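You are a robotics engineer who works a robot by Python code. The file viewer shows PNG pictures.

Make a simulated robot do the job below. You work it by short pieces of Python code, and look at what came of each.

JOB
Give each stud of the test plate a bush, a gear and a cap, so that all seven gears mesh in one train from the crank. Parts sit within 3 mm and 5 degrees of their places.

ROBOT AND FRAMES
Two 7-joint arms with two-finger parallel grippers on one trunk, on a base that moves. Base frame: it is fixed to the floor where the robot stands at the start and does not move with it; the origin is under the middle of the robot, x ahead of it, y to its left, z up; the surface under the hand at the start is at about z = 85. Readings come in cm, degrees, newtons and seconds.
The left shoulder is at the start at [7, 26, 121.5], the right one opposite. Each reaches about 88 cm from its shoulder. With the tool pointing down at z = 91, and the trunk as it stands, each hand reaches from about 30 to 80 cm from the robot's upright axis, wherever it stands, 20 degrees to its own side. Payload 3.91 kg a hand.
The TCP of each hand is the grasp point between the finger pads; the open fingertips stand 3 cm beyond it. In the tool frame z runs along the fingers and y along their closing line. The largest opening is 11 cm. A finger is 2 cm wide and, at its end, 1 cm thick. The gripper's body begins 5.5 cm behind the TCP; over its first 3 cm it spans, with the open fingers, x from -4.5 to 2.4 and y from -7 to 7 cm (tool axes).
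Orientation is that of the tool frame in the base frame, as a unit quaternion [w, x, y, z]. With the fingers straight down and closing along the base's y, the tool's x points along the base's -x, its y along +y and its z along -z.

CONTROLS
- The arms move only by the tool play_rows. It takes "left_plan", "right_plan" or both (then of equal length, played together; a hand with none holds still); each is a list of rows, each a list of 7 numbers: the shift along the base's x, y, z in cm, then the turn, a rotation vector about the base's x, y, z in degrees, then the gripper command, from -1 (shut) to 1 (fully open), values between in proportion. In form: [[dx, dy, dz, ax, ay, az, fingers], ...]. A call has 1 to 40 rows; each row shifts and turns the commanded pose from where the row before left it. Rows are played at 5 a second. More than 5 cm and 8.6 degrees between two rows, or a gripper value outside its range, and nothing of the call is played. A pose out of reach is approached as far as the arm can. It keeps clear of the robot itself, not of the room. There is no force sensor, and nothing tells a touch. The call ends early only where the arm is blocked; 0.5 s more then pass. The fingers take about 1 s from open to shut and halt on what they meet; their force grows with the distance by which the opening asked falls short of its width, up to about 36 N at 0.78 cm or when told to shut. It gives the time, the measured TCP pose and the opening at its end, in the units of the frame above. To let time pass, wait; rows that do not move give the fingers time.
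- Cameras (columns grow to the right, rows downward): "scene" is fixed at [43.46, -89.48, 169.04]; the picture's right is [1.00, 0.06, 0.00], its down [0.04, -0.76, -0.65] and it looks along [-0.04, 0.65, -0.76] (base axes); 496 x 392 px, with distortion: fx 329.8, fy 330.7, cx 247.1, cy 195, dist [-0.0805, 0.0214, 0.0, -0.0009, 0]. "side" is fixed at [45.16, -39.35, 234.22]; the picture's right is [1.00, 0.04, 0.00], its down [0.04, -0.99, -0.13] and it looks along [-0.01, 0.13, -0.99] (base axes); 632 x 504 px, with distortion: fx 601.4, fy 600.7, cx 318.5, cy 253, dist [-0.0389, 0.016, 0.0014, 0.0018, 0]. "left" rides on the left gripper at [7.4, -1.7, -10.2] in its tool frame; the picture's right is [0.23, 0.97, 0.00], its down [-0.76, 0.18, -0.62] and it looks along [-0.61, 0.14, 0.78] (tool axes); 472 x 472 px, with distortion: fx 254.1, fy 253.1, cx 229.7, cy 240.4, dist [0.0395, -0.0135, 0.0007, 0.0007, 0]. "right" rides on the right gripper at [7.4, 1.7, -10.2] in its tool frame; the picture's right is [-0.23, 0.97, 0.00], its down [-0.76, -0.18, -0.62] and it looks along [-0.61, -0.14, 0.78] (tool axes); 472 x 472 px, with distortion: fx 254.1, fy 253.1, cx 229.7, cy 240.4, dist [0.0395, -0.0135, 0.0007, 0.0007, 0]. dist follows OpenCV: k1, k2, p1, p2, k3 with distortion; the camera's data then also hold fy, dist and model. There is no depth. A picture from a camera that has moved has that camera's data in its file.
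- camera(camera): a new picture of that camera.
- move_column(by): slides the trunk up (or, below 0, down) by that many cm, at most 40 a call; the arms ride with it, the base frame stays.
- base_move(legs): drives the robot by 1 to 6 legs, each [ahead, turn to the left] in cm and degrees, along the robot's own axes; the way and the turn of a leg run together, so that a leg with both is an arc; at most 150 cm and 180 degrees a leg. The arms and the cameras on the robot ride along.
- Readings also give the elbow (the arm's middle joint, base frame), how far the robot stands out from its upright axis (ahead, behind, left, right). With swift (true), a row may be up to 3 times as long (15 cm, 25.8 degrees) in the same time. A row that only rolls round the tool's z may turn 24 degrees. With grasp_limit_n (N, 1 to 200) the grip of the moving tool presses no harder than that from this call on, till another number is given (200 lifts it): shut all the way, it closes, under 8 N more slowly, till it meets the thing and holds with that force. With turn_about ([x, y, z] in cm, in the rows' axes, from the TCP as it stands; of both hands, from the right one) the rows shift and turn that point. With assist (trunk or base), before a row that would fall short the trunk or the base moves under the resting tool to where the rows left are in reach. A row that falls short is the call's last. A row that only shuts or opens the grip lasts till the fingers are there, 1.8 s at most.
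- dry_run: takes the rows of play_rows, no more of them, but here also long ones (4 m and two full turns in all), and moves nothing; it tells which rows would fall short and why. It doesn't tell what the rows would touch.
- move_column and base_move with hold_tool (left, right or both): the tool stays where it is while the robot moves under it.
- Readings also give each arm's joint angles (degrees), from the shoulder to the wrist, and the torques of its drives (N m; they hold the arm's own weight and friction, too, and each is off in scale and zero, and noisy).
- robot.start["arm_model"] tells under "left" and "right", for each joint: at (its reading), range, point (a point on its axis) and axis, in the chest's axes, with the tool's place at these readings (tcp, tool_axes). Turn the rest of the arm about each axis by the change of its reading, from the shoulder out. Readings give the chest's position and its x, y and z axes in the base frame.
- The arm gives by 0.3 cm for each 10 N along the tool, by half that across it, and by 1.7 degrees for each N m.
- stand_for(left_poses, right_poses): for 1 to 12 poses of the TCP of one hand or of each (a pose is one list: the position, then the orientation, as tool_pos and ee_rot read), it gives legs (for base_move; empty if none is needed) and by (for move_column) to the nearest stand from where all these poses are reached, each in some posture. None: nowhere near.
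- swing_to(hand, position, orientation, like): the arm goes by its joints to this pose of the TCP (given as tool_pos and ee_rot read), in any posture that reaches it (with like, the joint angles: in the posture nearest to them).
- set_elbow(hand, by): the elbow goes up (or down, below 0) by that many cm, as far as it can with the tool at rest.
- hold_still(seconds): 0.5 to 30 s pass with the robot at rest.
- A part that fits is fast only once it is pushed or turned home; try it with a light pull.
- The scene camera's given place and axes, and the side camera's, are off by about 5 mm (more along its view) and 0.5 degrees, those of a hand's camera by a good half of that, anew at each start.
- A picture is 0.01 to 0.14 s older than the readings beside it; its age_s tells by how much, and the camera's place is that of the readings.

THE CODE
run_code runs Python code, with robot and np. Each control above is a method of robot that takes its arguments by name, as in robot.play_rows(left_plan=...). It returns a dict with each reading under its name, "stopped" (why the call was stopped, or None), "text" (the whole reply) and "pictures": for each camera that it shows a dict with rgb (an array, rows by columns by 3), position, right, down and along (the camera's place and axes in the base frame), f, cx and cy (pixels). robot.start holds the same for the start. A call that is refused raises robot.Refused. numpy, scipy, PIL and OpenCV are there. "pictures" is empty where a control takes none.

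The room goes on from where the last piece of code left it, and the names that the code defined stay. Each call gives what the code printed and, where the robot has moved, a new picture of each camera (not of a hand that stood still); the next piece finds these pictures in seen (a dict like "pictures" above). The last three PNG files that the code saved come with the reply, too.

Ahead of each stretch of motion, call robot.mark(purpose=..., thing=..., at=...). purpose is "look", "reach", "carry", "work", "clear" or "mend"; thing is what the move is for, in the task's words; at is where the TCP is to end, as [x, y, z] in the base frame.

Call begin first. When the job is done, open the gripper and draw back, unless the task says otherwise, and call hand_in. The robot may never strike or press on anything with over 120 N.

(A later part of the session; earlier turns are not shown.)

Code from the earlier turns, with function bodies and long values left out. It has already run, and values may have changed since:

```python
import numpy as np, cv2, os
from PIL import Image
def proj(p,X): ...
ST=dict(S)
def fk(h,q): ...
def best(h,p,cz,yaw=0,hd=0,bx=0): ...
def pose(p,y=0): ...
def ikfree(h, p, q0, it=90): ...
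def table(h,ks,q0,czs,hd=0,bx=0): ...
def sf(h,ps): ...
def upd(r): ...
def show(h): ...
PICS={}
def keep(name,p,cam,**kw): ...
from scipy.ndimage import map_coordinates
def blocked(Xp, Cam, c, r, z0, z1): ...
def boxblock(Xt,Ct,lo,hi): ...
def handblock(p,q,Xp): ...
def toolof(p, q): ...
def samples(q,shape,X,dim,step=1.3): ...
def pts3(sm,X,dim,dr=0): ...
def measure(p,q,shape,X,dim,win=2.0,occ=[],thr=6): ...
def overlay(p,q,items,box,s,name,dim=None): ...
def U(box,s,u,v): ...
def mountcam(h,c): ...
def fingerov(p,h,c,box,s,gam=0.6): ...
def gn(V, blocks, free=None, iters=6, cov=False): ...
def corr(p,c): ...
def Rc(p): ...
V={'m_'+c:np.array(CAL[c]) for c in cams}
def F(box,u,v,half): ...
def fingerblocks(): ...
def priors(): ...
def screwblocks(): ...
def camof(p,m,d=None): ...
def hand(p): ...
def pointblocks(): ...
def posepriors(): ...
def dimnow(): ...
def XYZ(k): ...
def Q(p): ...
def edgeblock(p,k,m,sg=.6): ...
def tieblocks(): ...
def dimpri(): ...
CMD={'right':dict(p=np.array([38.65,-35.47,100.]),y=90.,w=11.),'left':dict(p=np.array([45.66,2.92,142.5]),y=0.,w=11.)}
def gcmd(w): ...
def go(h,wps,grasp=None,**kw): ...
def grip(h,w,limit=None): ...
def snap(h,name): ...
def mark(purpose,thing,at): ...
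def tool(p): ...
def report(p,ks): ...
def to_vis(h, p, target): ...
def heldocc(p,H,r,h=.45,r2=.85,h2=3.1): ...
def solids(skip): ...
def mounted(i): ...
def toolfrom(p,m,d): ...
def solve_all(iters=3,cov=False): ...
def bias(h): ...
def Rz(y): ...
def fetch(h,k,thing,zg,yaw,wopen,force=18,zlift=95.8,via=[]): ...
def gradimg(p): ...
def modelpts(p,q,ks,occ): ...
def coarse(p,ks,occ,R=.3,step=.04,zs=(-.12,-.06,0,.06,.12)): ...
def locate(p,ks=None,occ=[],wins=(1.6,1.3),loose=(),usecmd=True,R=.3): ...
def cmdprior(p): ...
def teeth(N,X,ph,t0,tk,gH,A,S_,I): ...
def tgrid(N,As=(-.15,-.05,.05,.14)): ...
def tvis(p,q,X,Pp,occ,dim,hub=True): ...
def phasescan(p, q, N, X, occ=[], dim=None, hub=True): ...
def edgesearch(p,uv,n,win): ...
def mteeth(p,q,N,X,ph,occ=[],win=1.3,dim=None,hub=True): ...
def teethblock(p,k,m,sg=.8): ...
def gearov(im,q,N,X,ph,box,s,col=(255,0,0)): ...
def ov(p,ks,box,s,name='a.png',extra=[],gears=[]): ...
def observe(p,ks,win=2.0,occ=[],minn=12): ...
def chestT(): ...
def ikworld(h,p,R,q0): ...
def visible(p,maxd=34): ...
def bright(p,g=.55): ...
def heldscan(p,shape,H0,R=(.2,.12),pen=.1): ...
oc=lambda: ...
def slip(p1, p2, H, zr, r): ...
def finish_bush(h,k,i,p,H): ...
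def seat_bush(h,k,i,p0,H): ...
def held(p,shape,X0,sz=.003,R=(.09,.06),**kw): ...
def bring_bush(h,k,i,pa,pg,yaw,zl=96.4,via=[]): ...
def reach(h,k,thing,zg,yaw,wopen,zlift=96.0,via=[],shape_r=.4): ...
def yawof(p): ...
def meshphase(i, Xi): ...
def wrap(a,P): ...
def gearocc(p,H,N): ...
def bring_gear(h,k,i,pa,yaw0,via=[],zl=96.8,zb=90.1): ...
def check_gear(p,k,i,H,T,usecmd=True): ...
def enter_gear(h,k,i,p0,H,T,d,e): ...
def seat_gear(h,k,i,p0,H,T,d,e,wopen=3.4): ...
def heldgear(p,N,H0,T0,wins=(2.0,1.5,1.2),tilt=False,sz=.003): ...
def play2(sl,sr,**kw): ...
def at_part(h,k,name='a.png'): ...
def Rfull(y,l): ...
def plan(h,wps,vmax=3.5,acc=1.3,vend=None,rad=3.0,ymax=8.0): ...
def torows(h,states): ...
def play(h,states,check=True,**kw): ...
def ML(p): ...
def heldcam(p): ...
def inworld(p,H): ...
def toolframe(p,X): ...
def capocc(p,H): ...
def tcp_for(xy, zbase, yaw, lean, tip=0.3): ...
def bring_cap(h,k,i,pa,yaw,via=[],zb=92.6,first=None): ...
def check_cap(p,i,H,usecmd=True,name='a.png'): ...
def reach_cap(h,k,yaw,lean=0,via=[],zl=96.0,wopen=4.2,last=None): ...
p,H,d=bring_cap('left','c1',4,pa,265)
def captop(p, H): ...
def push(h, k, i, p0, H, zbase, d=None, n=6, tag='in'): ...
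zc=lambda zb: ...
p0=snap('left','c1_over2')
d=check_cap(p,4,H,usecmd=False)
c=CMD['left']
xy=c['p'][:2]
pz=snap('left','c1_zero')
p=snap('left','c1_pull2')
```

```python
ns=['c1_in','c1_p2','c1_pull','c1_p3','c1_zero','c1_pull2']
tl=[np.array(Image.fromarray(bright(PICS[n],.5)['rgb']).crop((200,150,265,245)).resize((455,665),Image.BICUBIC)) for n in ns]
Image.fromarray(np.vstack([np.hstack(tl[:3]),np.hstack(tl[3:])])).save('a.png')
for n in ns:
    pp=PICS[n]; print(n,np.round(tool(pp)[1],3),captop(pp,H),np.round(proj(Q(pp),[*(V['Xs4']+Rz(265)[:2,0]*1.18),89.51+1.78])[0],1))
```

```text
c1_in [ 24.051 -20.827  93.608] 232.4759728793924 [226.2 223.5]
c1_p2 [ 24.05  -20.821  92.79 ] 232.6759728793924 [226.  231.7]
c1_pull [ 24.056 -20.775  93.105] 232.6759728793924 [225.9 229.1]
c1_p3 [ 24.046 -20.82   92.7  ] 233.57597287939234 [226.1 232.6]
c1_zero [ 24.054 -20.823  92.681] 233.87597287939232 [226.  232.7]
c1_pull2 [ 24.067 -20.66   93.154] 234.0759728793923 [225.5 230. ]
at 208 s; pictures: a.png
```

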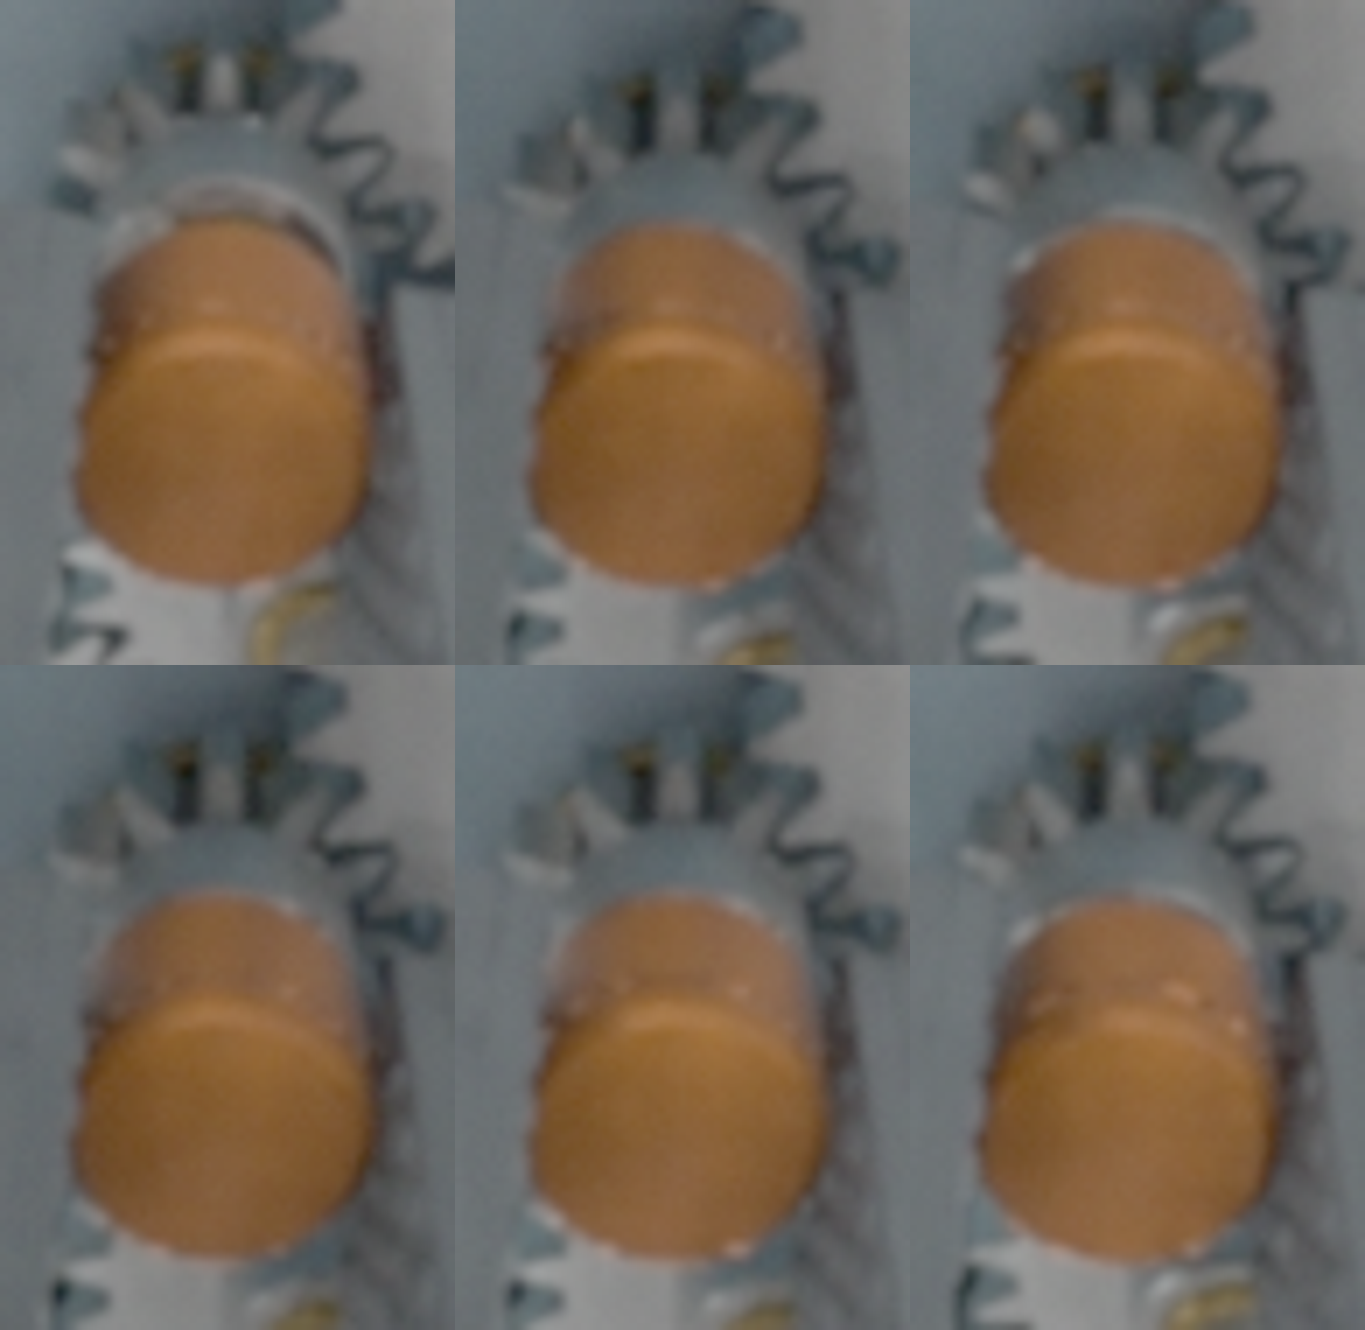

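```python
c=CMD['left']; xy=c['p'][:2].copy(); mark('mend','cap',[*xy,92.7])
play('left',np.array([np.r_[xy,z,c['y'],0] for z in(93.25,93.25,93.7,94.3,94.7)]),grasp_limit_n=200)
p0=snap('left','c1_over3'); print('top px',captop(p0,H)); H1=held(p0,'cap',H+[0,0,.12],R=(.15,.04)); H1[1]=H[1]; d=check_cap(p0,4,H1)
p,d=push('left','c1',4,p0,H1,89.68,d*.8,n=6,tag='near')
```

```text
left t 208.8 pos [24.17, -20.79, 94.5] yaw -94.94 tilt [ 0.16 -0.01] w 2.25 q [71.7, -5.8, -115.6, 103.4, -71.1, -23.2, 144.8] chest [-0.0, -0.08, 141.83] stop None
   cmd [ 24.07 -20.78  94.7  265.     0.     0.  ] err [ 0.1  -0.01 -0.2 ] rows 5
top px 233.97597287939232
  held cap [ 0.089  0.017 -3.161] tilt [0. 0.] n 48 med 0.24
c1_over3 tool(vis) [ 24.058 -20.772  94.592] yaw -94.97 tilt [ 0.24 -0.06] d [ 0.07 -0.06 -0.04  0.05  0.07  0.03]
   s2 [ 27.216 -11.996] n 17 med 0.66
   s3 [ 28.143 -17.526] n 30 med 0.31
   s5 [ 25.794 -24.58 ] n 15 med 0.11
   gF_m [ 27.232 -11.982] n 91 med 0.29
   gG_m [ 28.116 -17.534] n 115 med 0.21
   gB_m [ 24.104 -20.883] n 80 med 0.34
   gE_m [ 25.817 -24.612] n 12 med 0.10
cap base [ 24.081 -20.866  91.431] diff [-0.006  0.038] tool-cmd-bias [ 0.064 -0.05  -0.119]
left t 210.5 pos [24.15, -20.62, 92.88] yaw -94.94 tilt [ 0.16 -0.01] w 2.25 q [69.8, -5.6, -116.7, 100.9, -69.6, -24.4, 142.3] chest [-0.0, -0.06, 141.84] stop None
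   cmd [ 24.06 -20.75  92.95 265.     0.     0.  ] err [ 0.09  0.13 -0.07] rows 6
c1_near tool(vis) [ 24.073 -20.687  92.917] yaw -94.98 tilt [ 0.25 -0.07] d [-0.05 -0.08 -0.05 -0.04  0.07 -0.06]
   s2 [ 27.214 -12.001] n 19 med 0.66
   s3 [ 28.149 -17.528] n 38 med 0.36
   s5 [ 25.795 -24.579] n 15 med 0.08
   gF_m [ 27.236 -11.985] n 96 med 0.31
   gG_m [ 28.118 -17.535] n 134 med 0.19
   gB_m [ 24.103 -20.883] n 19 med 0.28
   gE_m [ 25.816 -24.609] n 40 med 0.19
cap base [ 24.097 -20.782  89.756] diff [-0.021 -0.046] tool-cmd-bias [ 0.083  0.006 -0.043]
  >> asked 89.68 got 89.76 lag 0.08 slip px 0.20 [14.64, -2.84, 7.39, 1.15, 0.15, 0.3, -0.07]
at 210 s; pictures: scene, side, a.png
```

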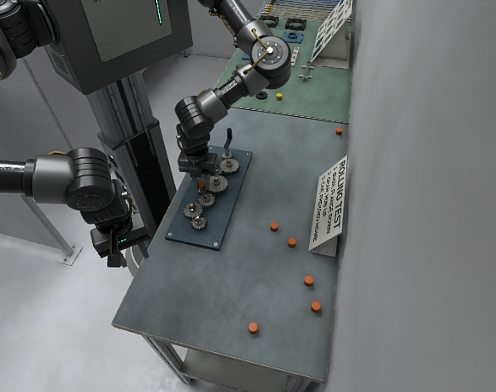

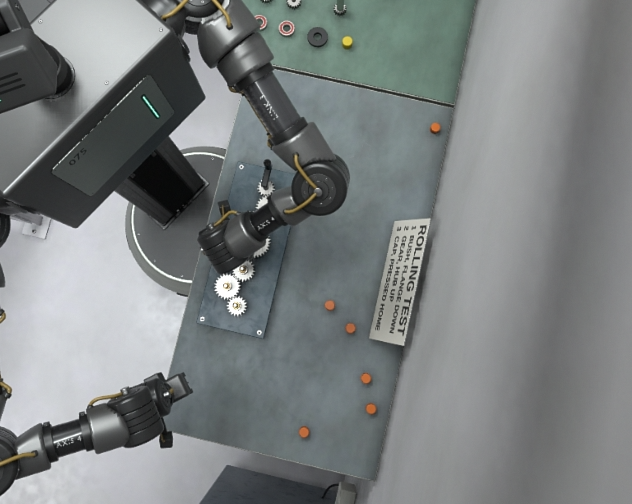

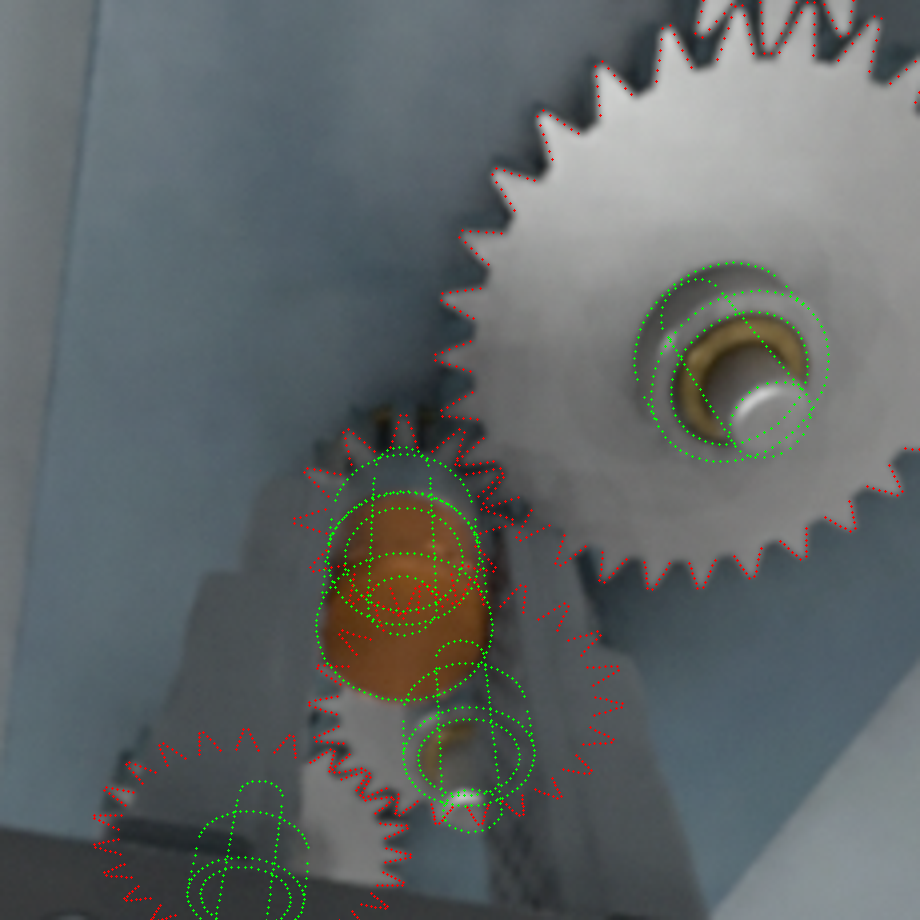

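```python
c=CMD['left']; xy=c['p'][:2]+d*.6; zc=lambda zb:p0['cmd']['p'][2]+zb-inworld(p0,H1)[2]
mark('work','cap',[*xy,zc(89.5)])
play('left',np.array([np.r_[xy,zc(z),c['y'],0] for z in(89.5,89.25,89.0,88.8,88.72,88.72,88.72)]))
pp=snap('left','c1_p4'); check_cap(pp,4,H1,usecmd=False,name='b.png'); print(captop(pp,H1)-captop(p0,H1),ST['left_joint torques'])
play('left',np.array([np.r_[xy,zc(z),c['y'],0] for z in(89.05,89.3,89.4)]))
play('left',np.array([np.r_[xy,zc(89.4),c['y'],0]]*4),grasp_limit_n=1)
pz=snap('left','c1_zero2'); check_cap(pz,4,H1,usecmd=False); print(captop(pz,H1)-captop(p0,H1),ST['left_joint torques'])
play('left',np.array([np.r_[xy,zc(z),c['y'],0] for z in(89.5,89.65,89.85,90.1,90.35)]))
p=snap('left','c1_pull3'); check_cap(p,4,H1,usecmd=False); print('slip px',captop(p,H1)-captop(pz,H1),'rise',tool(p)[1][2]-tool(pz)[1][2],ST['left_joint torques'])
tl=[np.array(Image.fromarray(bright(PICS[n],.5)['rgb']).crop((200,150,265,245)).resize((455,665),Image.BICUBIC)) for n in('c1_p4','c1_zero2','c1_pull3')]
Image.fromarray(np.hstack(tl)).save('c.png')
```

```text
left t 211.9 pos [24.18, -20.68, 92.61] yaw -95.11 tilt [ 0.15 -0.17] w 2.25 q [69.6, -5.7, -116.7, 100.3, -69.4, -24.5, 141.6] chest [-0.16, 0.07, 141.74] stop None
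   cmd [ 24.05 -20.78  91.99 265.     0.     0.  ] err [0.13 0.1  0.62] rows 7
c1_p4 tool(vis) [ 24.061 -20.713  92.743] yaw -95.16 tilt [ 0.29 -0.2 ] d [-0.09 -0.02 -0.02  0.03  0.04 -0.01]
   s2 [ 27.213 -11.999] n 14 med 0.37
   s3 [ 28.146 -17.527] n 40 med 0.22
   s5 [ 25.797 -24.579] n 15 med 0.18
   gF_m [ 27.237 -11.986] n 95 med 0.33
   gG_m [ 28.12  -17.535] n 136 med 0.22
   gB_m [ 24.105 -20.882] n 19 med 0.34
   gE_m [ 25.817 -24.61 ] n 41 med 0.18
cap base [ 24.086 -20.815  89.583] diff [-0.009 -0.013] tool-cmd-bias [0.083 0.008 0.74 ]
0.7999999999999545 [9.51, -1.34, 3.86, -0.98, 1.02, 0.22, -0.07]
left t 212.8 pos [24.18, -20.68, 92.61] yaw -94.94 tilt [ 0.24 -0.09] w 2.25 q [70.1, -5.8, -117.5, 100.8, -68.7, -24.3, 142.3] chest [0.06, -0.15, 141.73] stop None
   cmd [ 24.05 -20.78  92.67 265.     0.     0.  ] err [ 0.13  0.1  -0.06] rows 3
left t 213.8 pos [24.18, -20.67, 92.61] yaw -94.94 tilt [ 0.15 -0.17] w 2.35 q [70.1, -5.8, -117.5, 100.9, -68.7, -24.5, 142.4] chest [0.06, -0.16, 141.75] stop None
   cmd [ 24.05 -20.78  92.67 265.     0.     0.  ] err [ 0.13  0.11 -0.06] rows 4
c1_zero2 tool(vis) [ 24.063 -20.703  92.736] yaw -95.06 tilt [ 0.29 -0.3 ] d [-0.09 -0.04 -0.02  0.02  0.05  0.  ]
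   s2 [ 27.215 -12.002] n 16 med 0.34
   s3 [ 28.15 -17.53] n 32 med 0.19
   s5 [ 25.797 -24.578] n 17 med 0.16
   gF_m [ 27.238 -11.987] n 95 med 0.31
   gG_m [ 28.121 -17.535] n 143 med 0.22
   gB_m [ 24.106 -20.881] n 21 med 0.35
   gE_m [ 25.819 -24.609] n 47 med 0.16
cap base [ 24.088 -20.81   89.575] diff [-0.01  -0.019] tool-cmd-bias [0.084 0.019 0.049]
0.7999999999999545 [13.81, -1.23, 7.13, 1.47, 0.13, 0.58, -0.05]
left t 215.1 pos [24.09, -20.75, 93.5] yaw -95.11 tilt [ 0.15 -0.17] w 2.35 q [70.8, -5.8, -116.8, 102.1, -69.5, -24.0, 143.4] chest [0.05, -0.14, 141.76] stop None
   cmd [ 24.05 -20.78  93.63 265.     0.     0.  ] err [ 0.04  0.03 -0.13] rows 5
c1_pull3 tool(vis) [ 24.052 -20.691  93.522] yaw -95.13 tilt [ 0.22 -0.23] d [-0.   -0.15  0.01 -0.02  0.05 -0.04]
   s2 [ 27.215 -12.004] n 18 med 0.57
   s3 [ 28.151 -17.529] n 34 med 0.31
   s5 [ 25.797 -24.579] n 16 med 0.17
   gF_m [ 27.239 -11.985] n 95 med 0.27
   gG_m [ 28.121 -17.535] n 141 med 0.20
   gB_m [ 24.104 -20.887] n 41 med 0.37
   gE_m [ 25.817 -24.61 ] n 34 med 0.16
cap base [ 24.074 -20.794  90.362] diff [ 0.004 -0.035] tool-cmd-bias [ 0.073  0.032 -0.116]
slip px -4.099999999999767 rise 0.780476882388669 [16.09, -1.83, 7.94, 1.55, -0.08, 0.45, -0.14]
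at 215 s; pictures: scene, left, side, b.png, a.png, c.png
```

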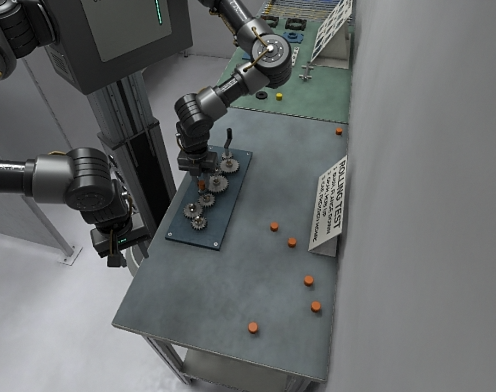

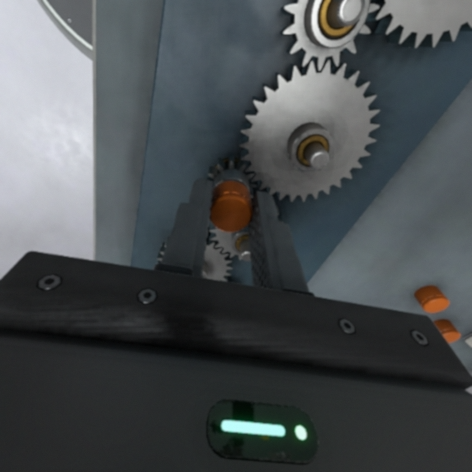

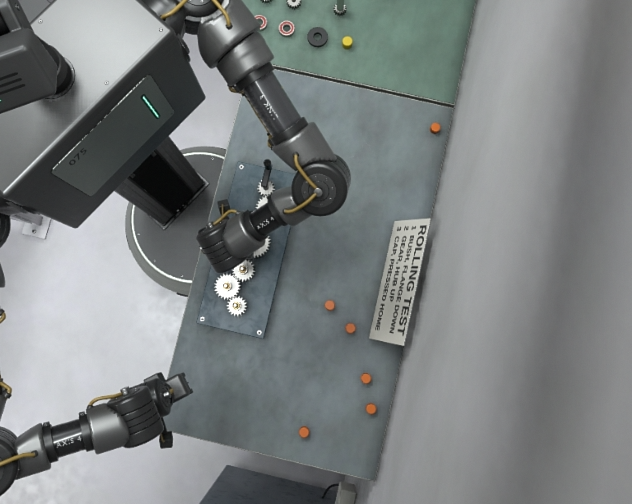

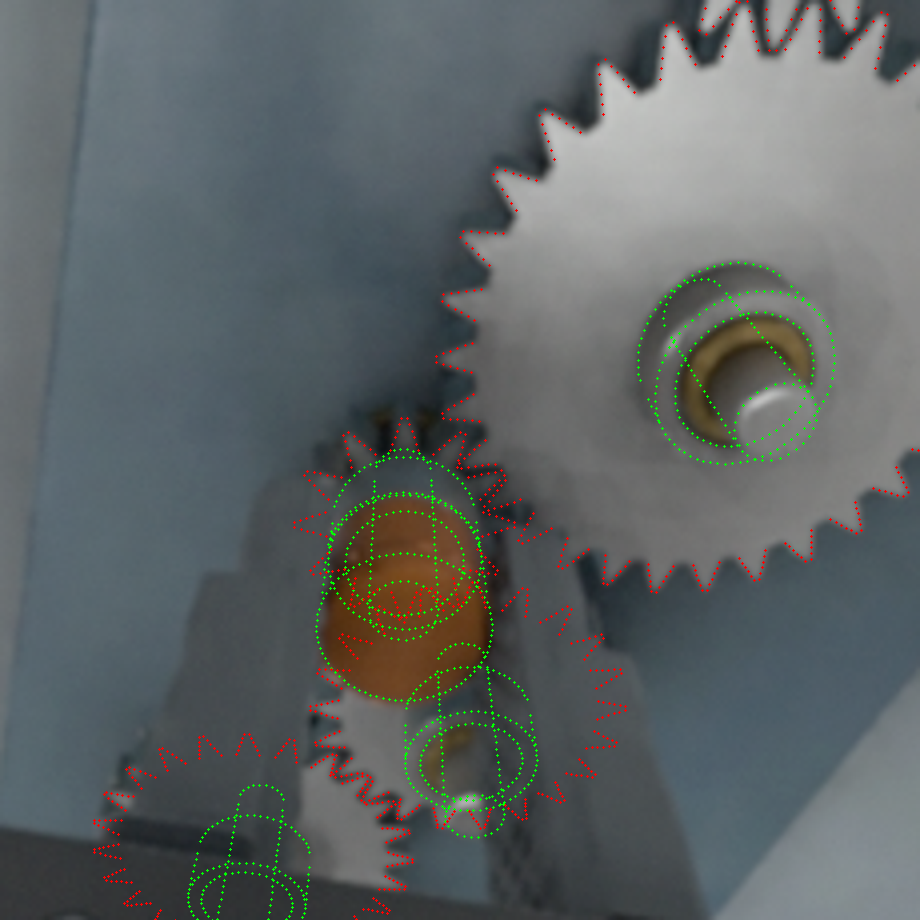

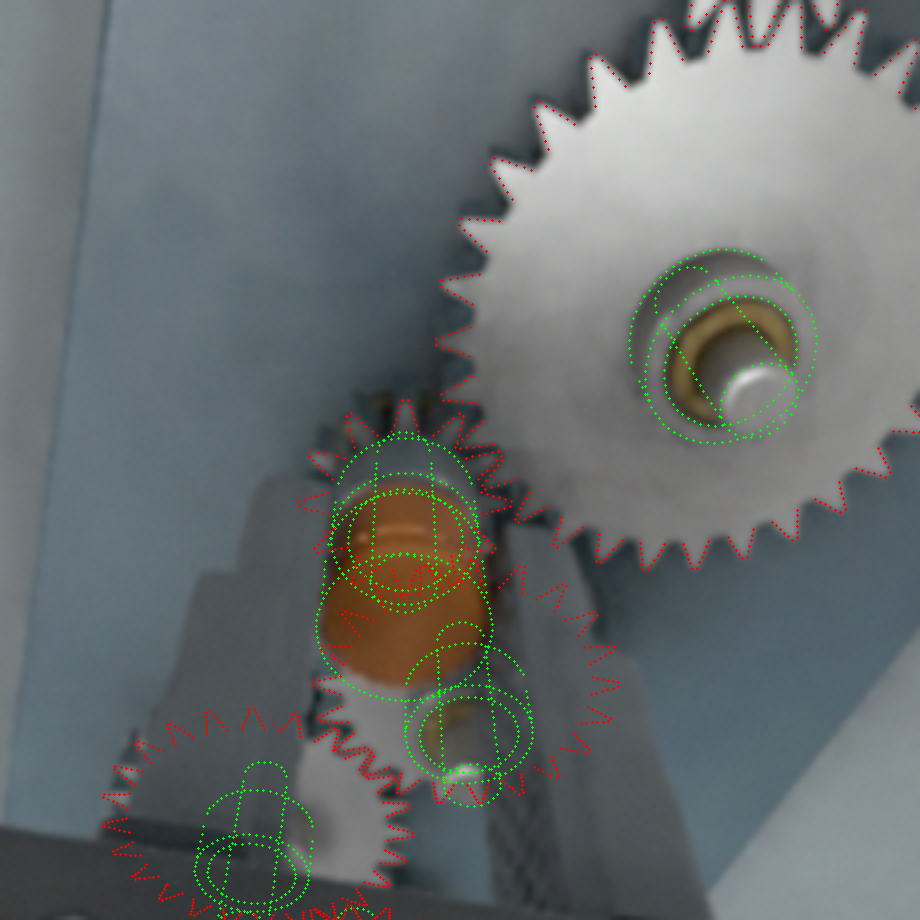

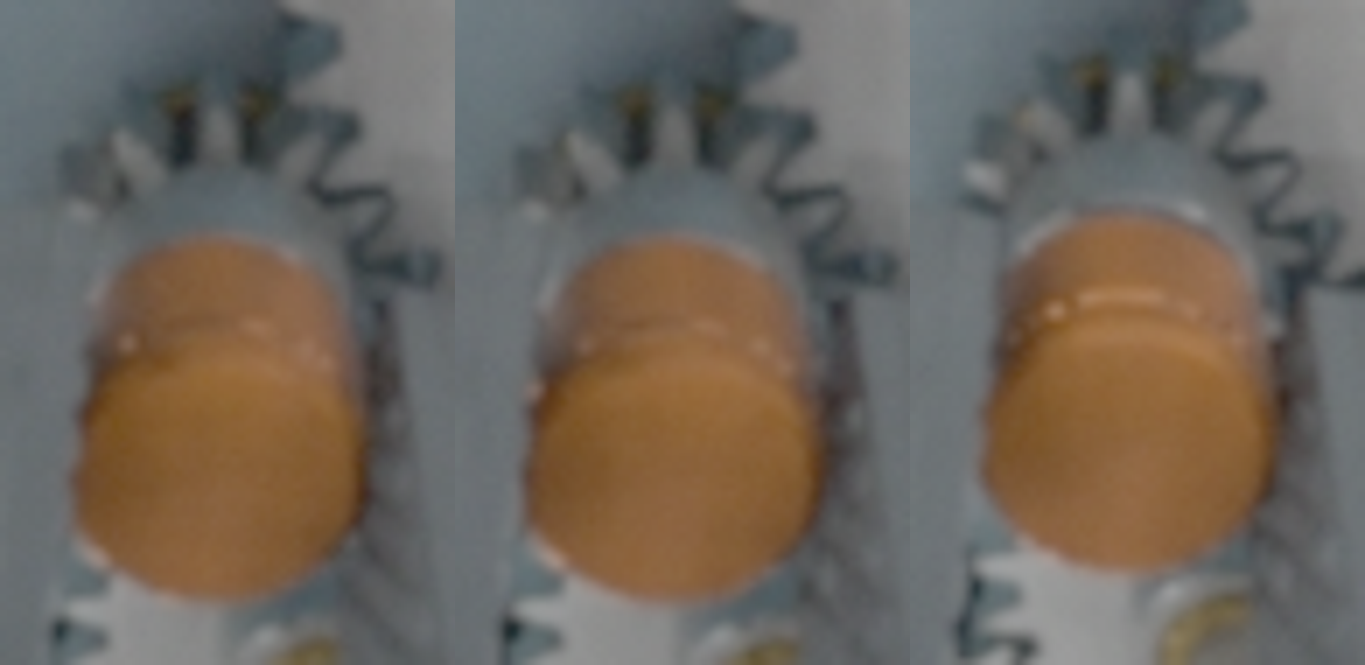

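```python
c=CMD['left']; xy=c['p'][:2]
play('left',np.array([np.r_[xy,c['p'][2]+dz,c['y'],0] for dz in(.1,.25,.4,.5)]))
p4=snap('left','c1_pull4'); check_cap(p4,4,H1,usecmd=False)
def captop(p,H,lo=14):
    q=heldcam(p); u=proj(q,H+[1.18,0,1.78])[0]; im=p['rgb'].astype(float); ch=(im[...,0]-im[...,2])/(im[...,0]+im[...,2]+10); vs=np.arange(u[1]-22,u[1]+9,.1)
    pr=np.mean([map_coordinates(ch,[vs,np.full(len(vs),u[0]+dx)],order=1) for dx in range(-3,4)],0); hi=pr[:30].mean(); j=np.argmax(pr<hi*.6); lo_=pr[j+15:j+35].mean() if j+35<len(pr) else 0
    return float(vs[np.argmax(pr<(hi+lo_)/2)])
for n in('c1_p4','c1_zero2','c1_pull3','c1_pull4'):
    pp=PICS[n]; print(n,np.round(tool(pp)[1],3),round(captop(pp,H1),2),np.round(proj(Q(pp),[*(V['Xs4']+Rz(265)[:2,0]*1.18),89.6+1.78])[0],1))
tl=[np.array(Image.fromarray(bright(PICS[n],.5)['rgb']).crop((200,150,265,245)).resize((455,665),Image.BICUBIC)) for n in('c1_zero2','c1_pull3','c1_pull4')]
Image.fromarray(np.hstack(tl)).save('c.png')
```

```text
left t 216.3 pos [24.18, -20.81, 93.97] yaw -94.94 tilt [ 0.08 -0.08] w 2.35 q [71.4, -5.8, -116.3, 102.8, -70.2, -23.5, 144.2] chest [0.06, -0.13, 141.75] stop None
   cmd [ 24.05 -20.78  94.13 265.     0.     0.  ] err [ 0.13 -0.03 -0.16] rows 4
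c1_pull4 tool(vis) [ 24.073 -20.701  94.067] yaw -95.06 tilt [ 0.2  -0.16] d [ 0.02 -0.1   0.   -0.02  0.05  0.01]
   s2 [ 27.218 -12.011] n 22 med 0.62
   s3 [ 28.15  -17.528] n 37 med 0.22
   s5 [ 25.796 -24.58 ] n 16 med 0.11
   gF_m [ 27.238 -11.985] n 95 med 0.25
   gG_m [ 28.121 -17.537] n 134 med 0.18
   gB_m [ 24.103 -20.887] n 65 med 0.33
   gE_m [ 25.817 -24.612] n 20 med 0.17
cap base [ 24.093 -20.8    90.906] diff [-0.015 -0.03 ] tool-cmd-bias [ 0.093  0.024 -0.072]
c1_p4 [ 24.061 -20.716  92.749] 234.35 [225.7 234.4]
c1_zero2 [ 24.061 -20.704  92.742] 234.45 [225.6 234.6]
c1_pull3 [ 24.05  -20.693  93.525] 230.15 [226.  226.8]
c1_pull4 [ 24.073 -20.701  94.067] 230.25 [225.7 221.5]
at 216 s; pictures: scene, left, side, a.png, c.png
```

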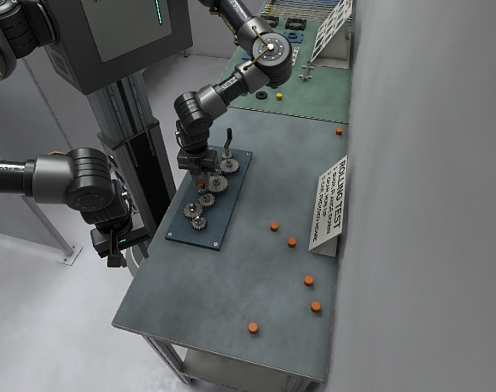

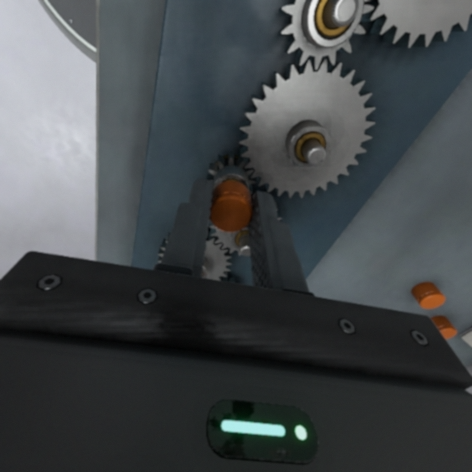

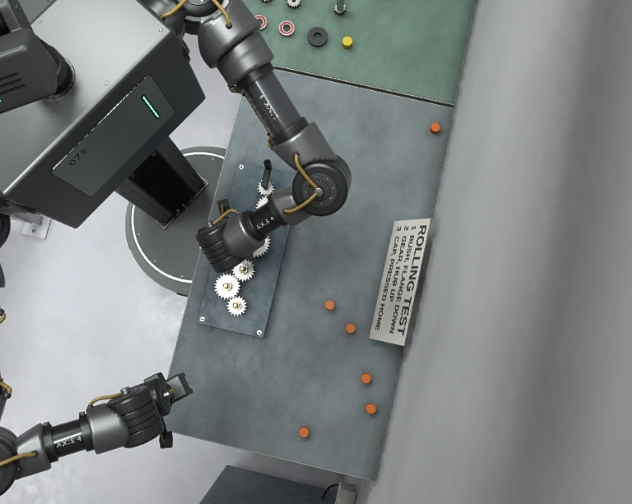

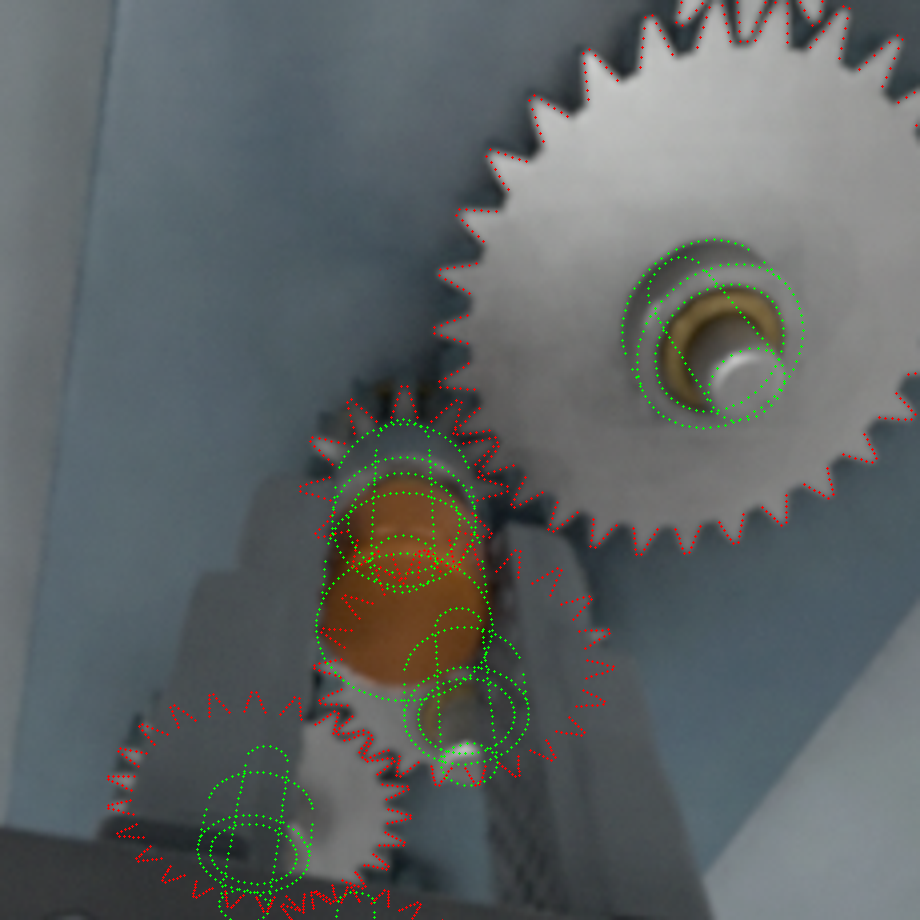

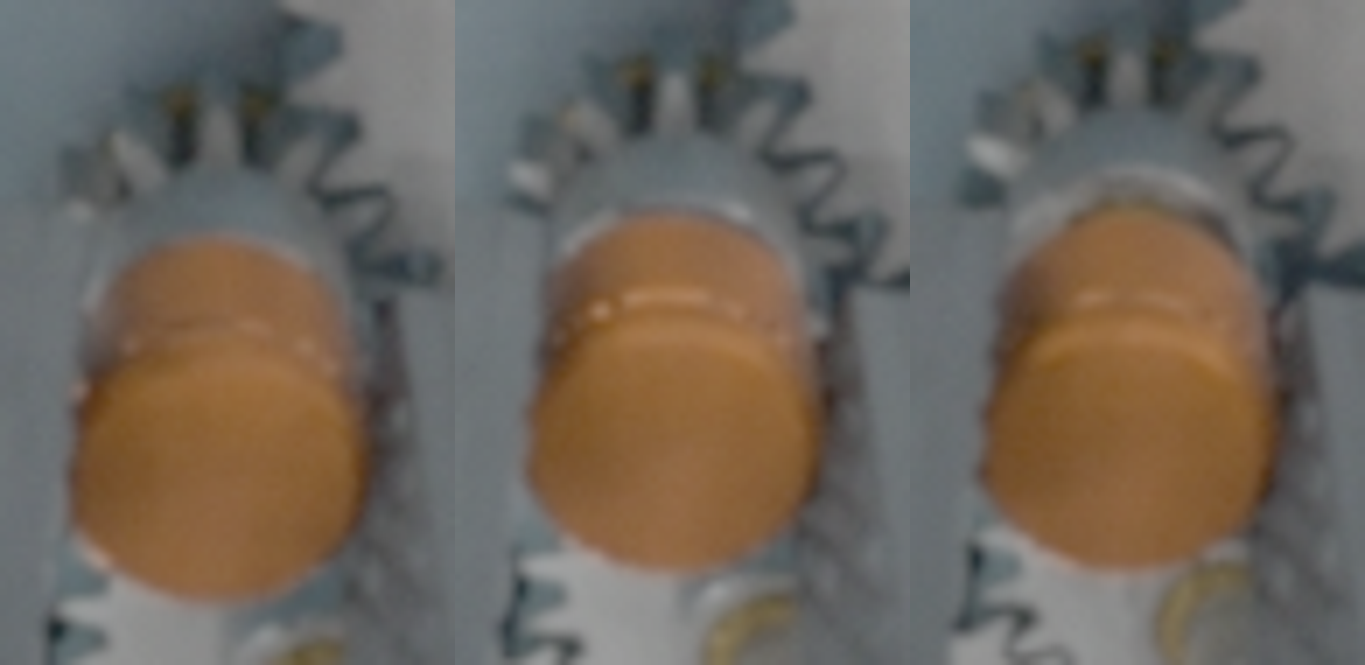

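```python
import inspect
for c in ['scene','side','left']:
    r=robot.camera(camera=c); im=Image.fromarray(r['pictures'][c]['rgb']); im=im.resize((im.width*2,im.height*2),Image.BICUBIC); im.save(c+'_now.png')
upd(r); show('left'); show('right')
```

```text
left t 216.3 pos [24.18, -20.81, 93.97] yaw -94.94 tilt [ 0.08 -0.08] w 2.35 q [71.4, -5.8, -116.3, 102.8, -70.2, -23.5, 144.2] chest [0.06, -0.13, 141.75] stop None
right t 216.3 pos [13.99, -53.13, 103.02] yaw 119.84 tilt [0.17 0.3 ] w 4.19 q [83.7, 46.0, -107.7, 110.4, -70.1, -11.4, -7.3] chest [0.06, -0.13, 141.75] stop None
at 216 s; pictures: scene_now.png, side_now.png, left_now.png
```

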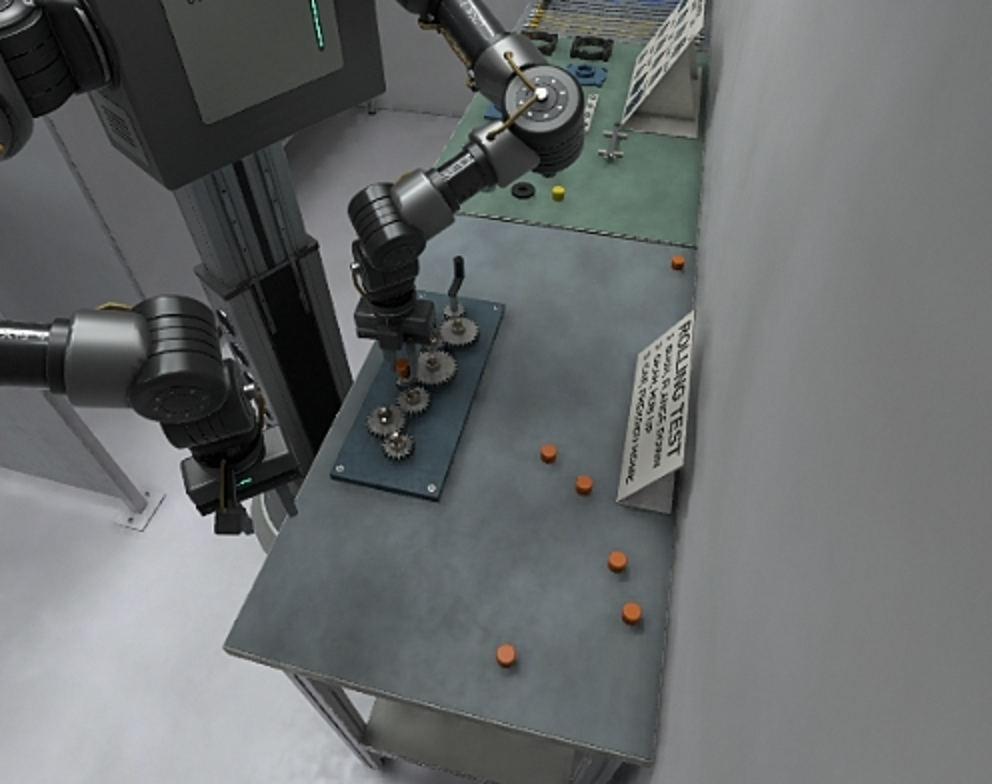

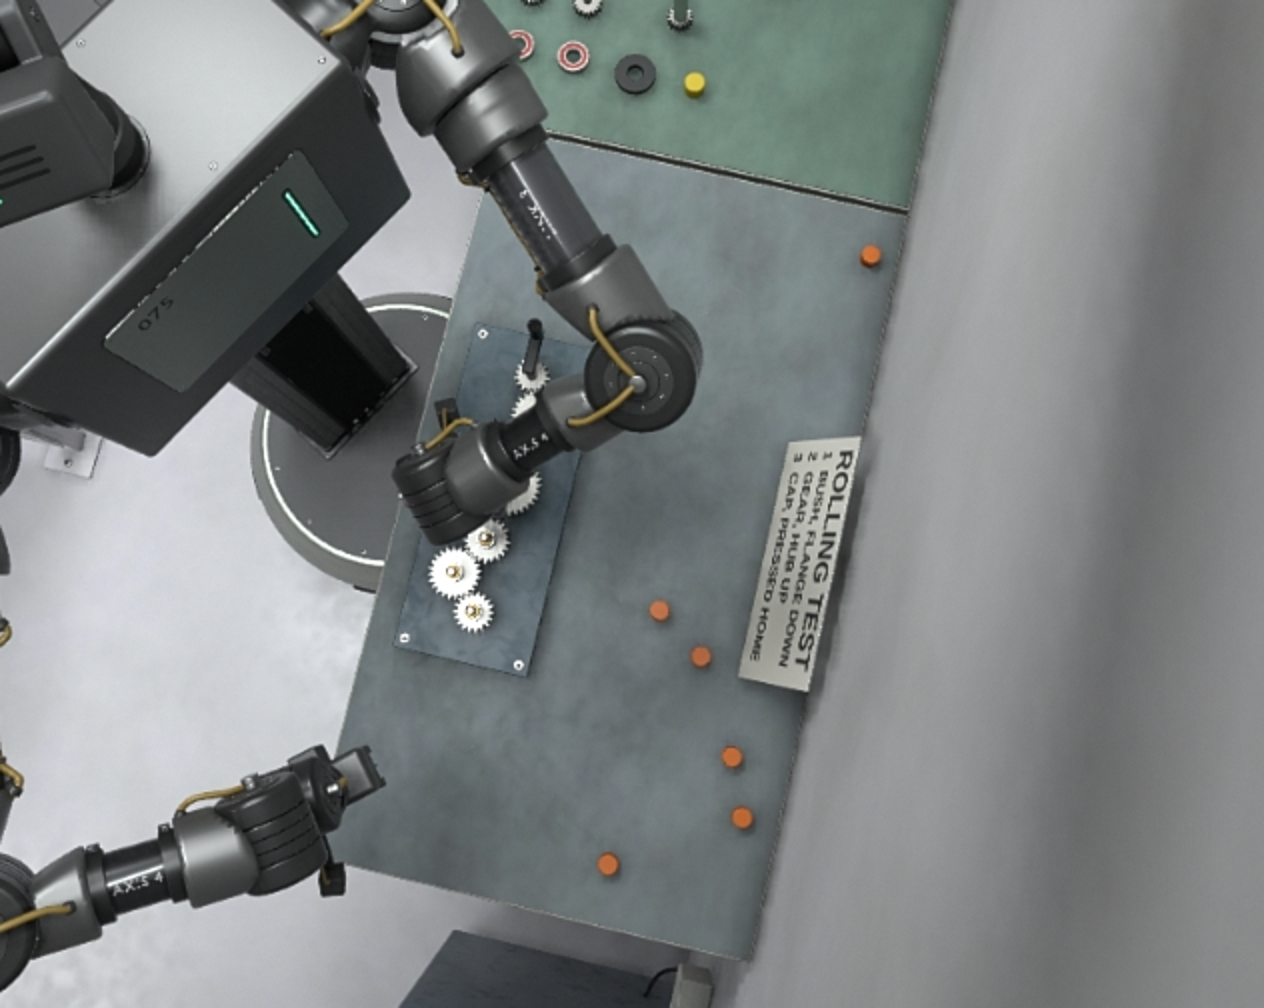

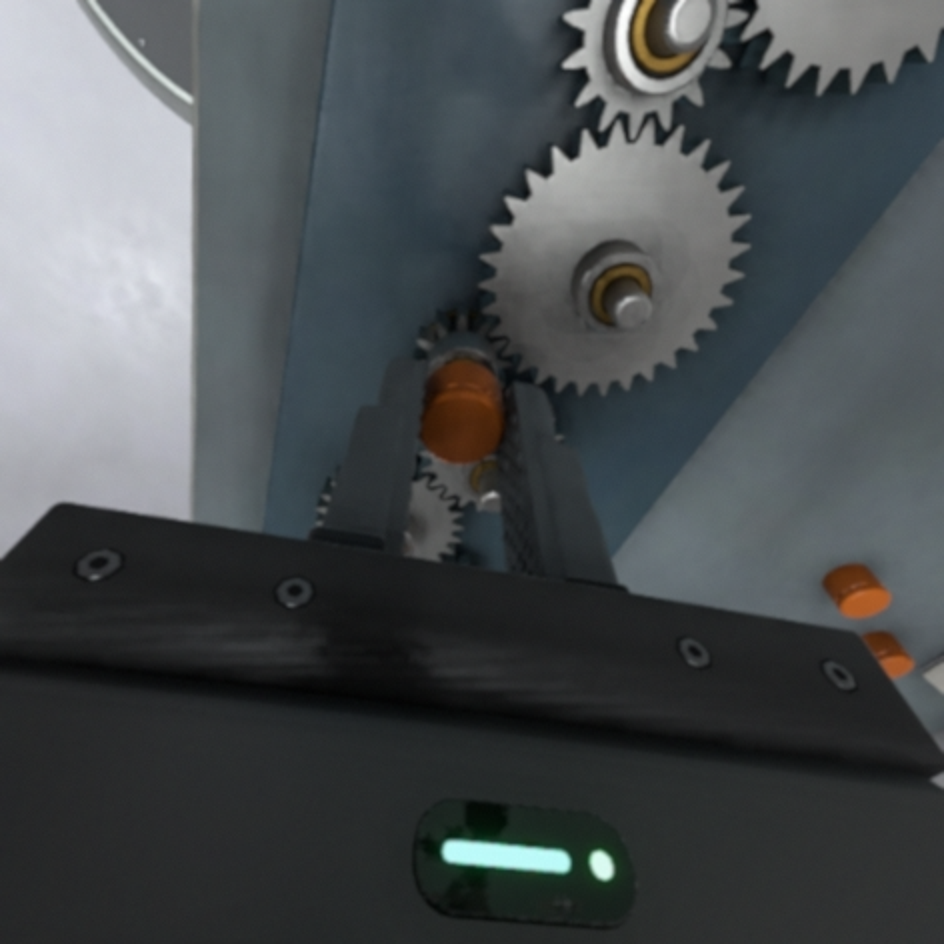

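```python
h='left'; c=CMD[h]['p'].copy()
mark('work','cap',c+[0,0,1.05])
grip(h,0,limit=200)
play(h,np.array([np.r_[c+[0,0,dz],265,0] for dz in (.4,.85,1.05)]))
p0=snap(h,'c1_over4')
H2=held(p0,'cap',H1+[0,0,-.4],R=(.1,.04)); print('H',H2, 'captop',captop(p0,H2))
d=check_cap(p0,4,H2)
```

```text
left t 216.9 pos [24.17, -20.8, 93.96] yaw -94.94 tilt [ 0.15 -0.17] w 2.28 q [71.4, -5.8, -116.3, 102.9, -70.2, -23.6, 144.2] chest [0.06, -0.14, 141.75] stop None
   cmd [ 24.05 -20.78  94.13 265.     0.     0.  ] err [ 0.12 -0.02 -0.17] rows 1
left t 217.7 pos [24.22, -20.82, 94.99] yaw -94.94 tilt [ 0.08 -0.08] w 2.28 q [72.5, -5.8, -115.4, 104.4, -71.4, -22.8, 145.8] chest [0.07, -0.15, 141.75] stop None
   cmd [ 24.05 -20.78  95.18 265.     0.     0.  ] err [ 0.17 -0.04 -0.19] rows 3
  held cap [ 0.122  0.044 -3.561] tilt [0. 0.] n 54 med 0.15
H [ 0.12154374  0.04354971 -3.56136397] captop 230.0225155561783
c1_over4 tool(vis) [ 24.032 -20.707  95.143] yaw -95.06 tilt [ 0.17 -0.17] d [-0.02  0.03 -0.04  0.01  0.11 -0.03]
   s2 [ 27.222 -12.015] n 21 med 0.62
   s3 [ 28.145 -17.532] n 31 med 0.35
   s5 [ 25.797 -24.579] n 12 med 0.07
   gF_m [ 27.235 -11.986] n 91 med 0.22
   gG_m [ 28.12  -17.539] n 124 med 0.19
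   gB_m [ 24.108 -20.881] n 75 med 0.30
   gE_m [ 25.818 -24.612] n 13 med 0.22
cap base [ 24.075 -20.843  91.583] diff [0.003 0.013] tool-cmd-bias [ 0.05   0.016 -0.044]
at 218 s; pictures: scene, left, side, a.png
```

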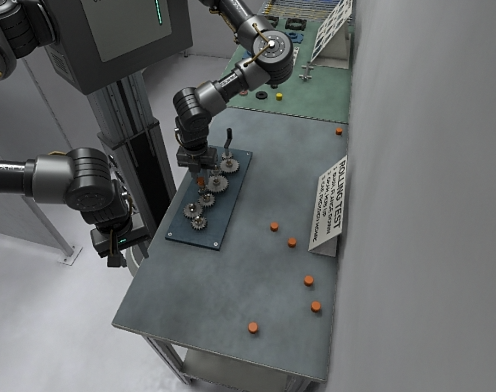

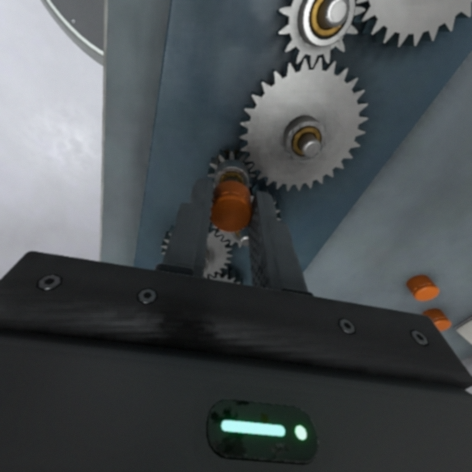

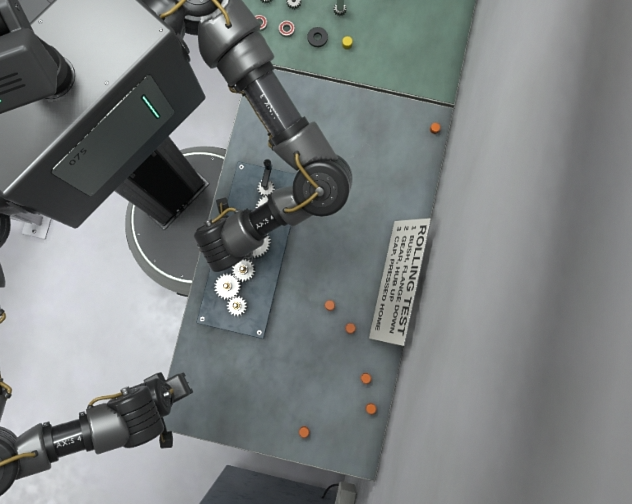

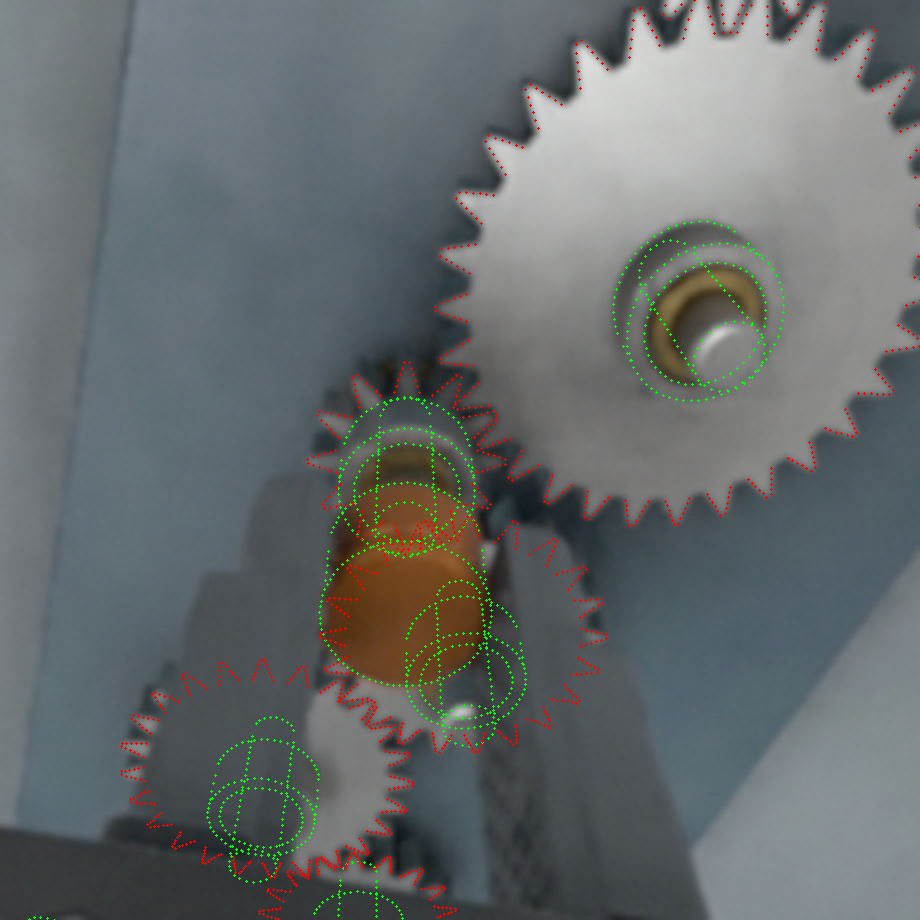

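```python
mark('carry','cap',CMD[h]['p']+[0,0,-2.25])
p1,d=push(h,'c1',4,p0,H2,89.35,d=d*.5,n=5,tag='in4')
c=CMD[h]['p'].copy(); print(c)
```

```text
left t 219.0 pos [24.2, -20.88, 93.25] yaw -94.78 tilt [ 0.15 -0.33] w 2.28 q [70.2, -5.6, -116.7, 101.4, -69.6, -24.4, 142.7] chest [-0.03, -0.04, 141.94] stop None
   cmd [ 24.05 -20.77  92.94 265.     0.     0.  ] err [ 0.15 -0.11  0.31] rows 5
c1_in4 tool(vis) [ 24.094 -20.73   93.213] yaw -94.97 tilt [ 0.24 -0.28] d [-0.02 -0.06 -0.06  0.02  0.    0.05]
   s2 [ 27.22  -12.019] n 19 med 0.54
   s3 [ 28.15  -17.529] n 37 med 0.27
   s5 [ 25.796 -24.58 ] n 15 med 0.15
   gF_m [ 27.236 -11.989] n 92 med 0.28
   gG_m [ 28.121 -17.539] n 141 med 0.18
   gB_m [ 24.106 -20.885] n 21 med 0.25
   gE_m [ 25.818 -24.612] n 38 med 0.12
cap base [ 24.142 -20.873  89.652] diff [-0.063  0.042] tool-cmd-bias [ 0.111 -0.012  0.258]
  >> asked 89.35 got 89.65 lag 0.30 slip px 0.20 [12.83, -1.47, 5.59, 1.0, 0.13, 0.53, -0.05]
[ 24.04968366 -20.77021299  92.94298567]
at 219 s; pictures: scene, left, side, a.png
```

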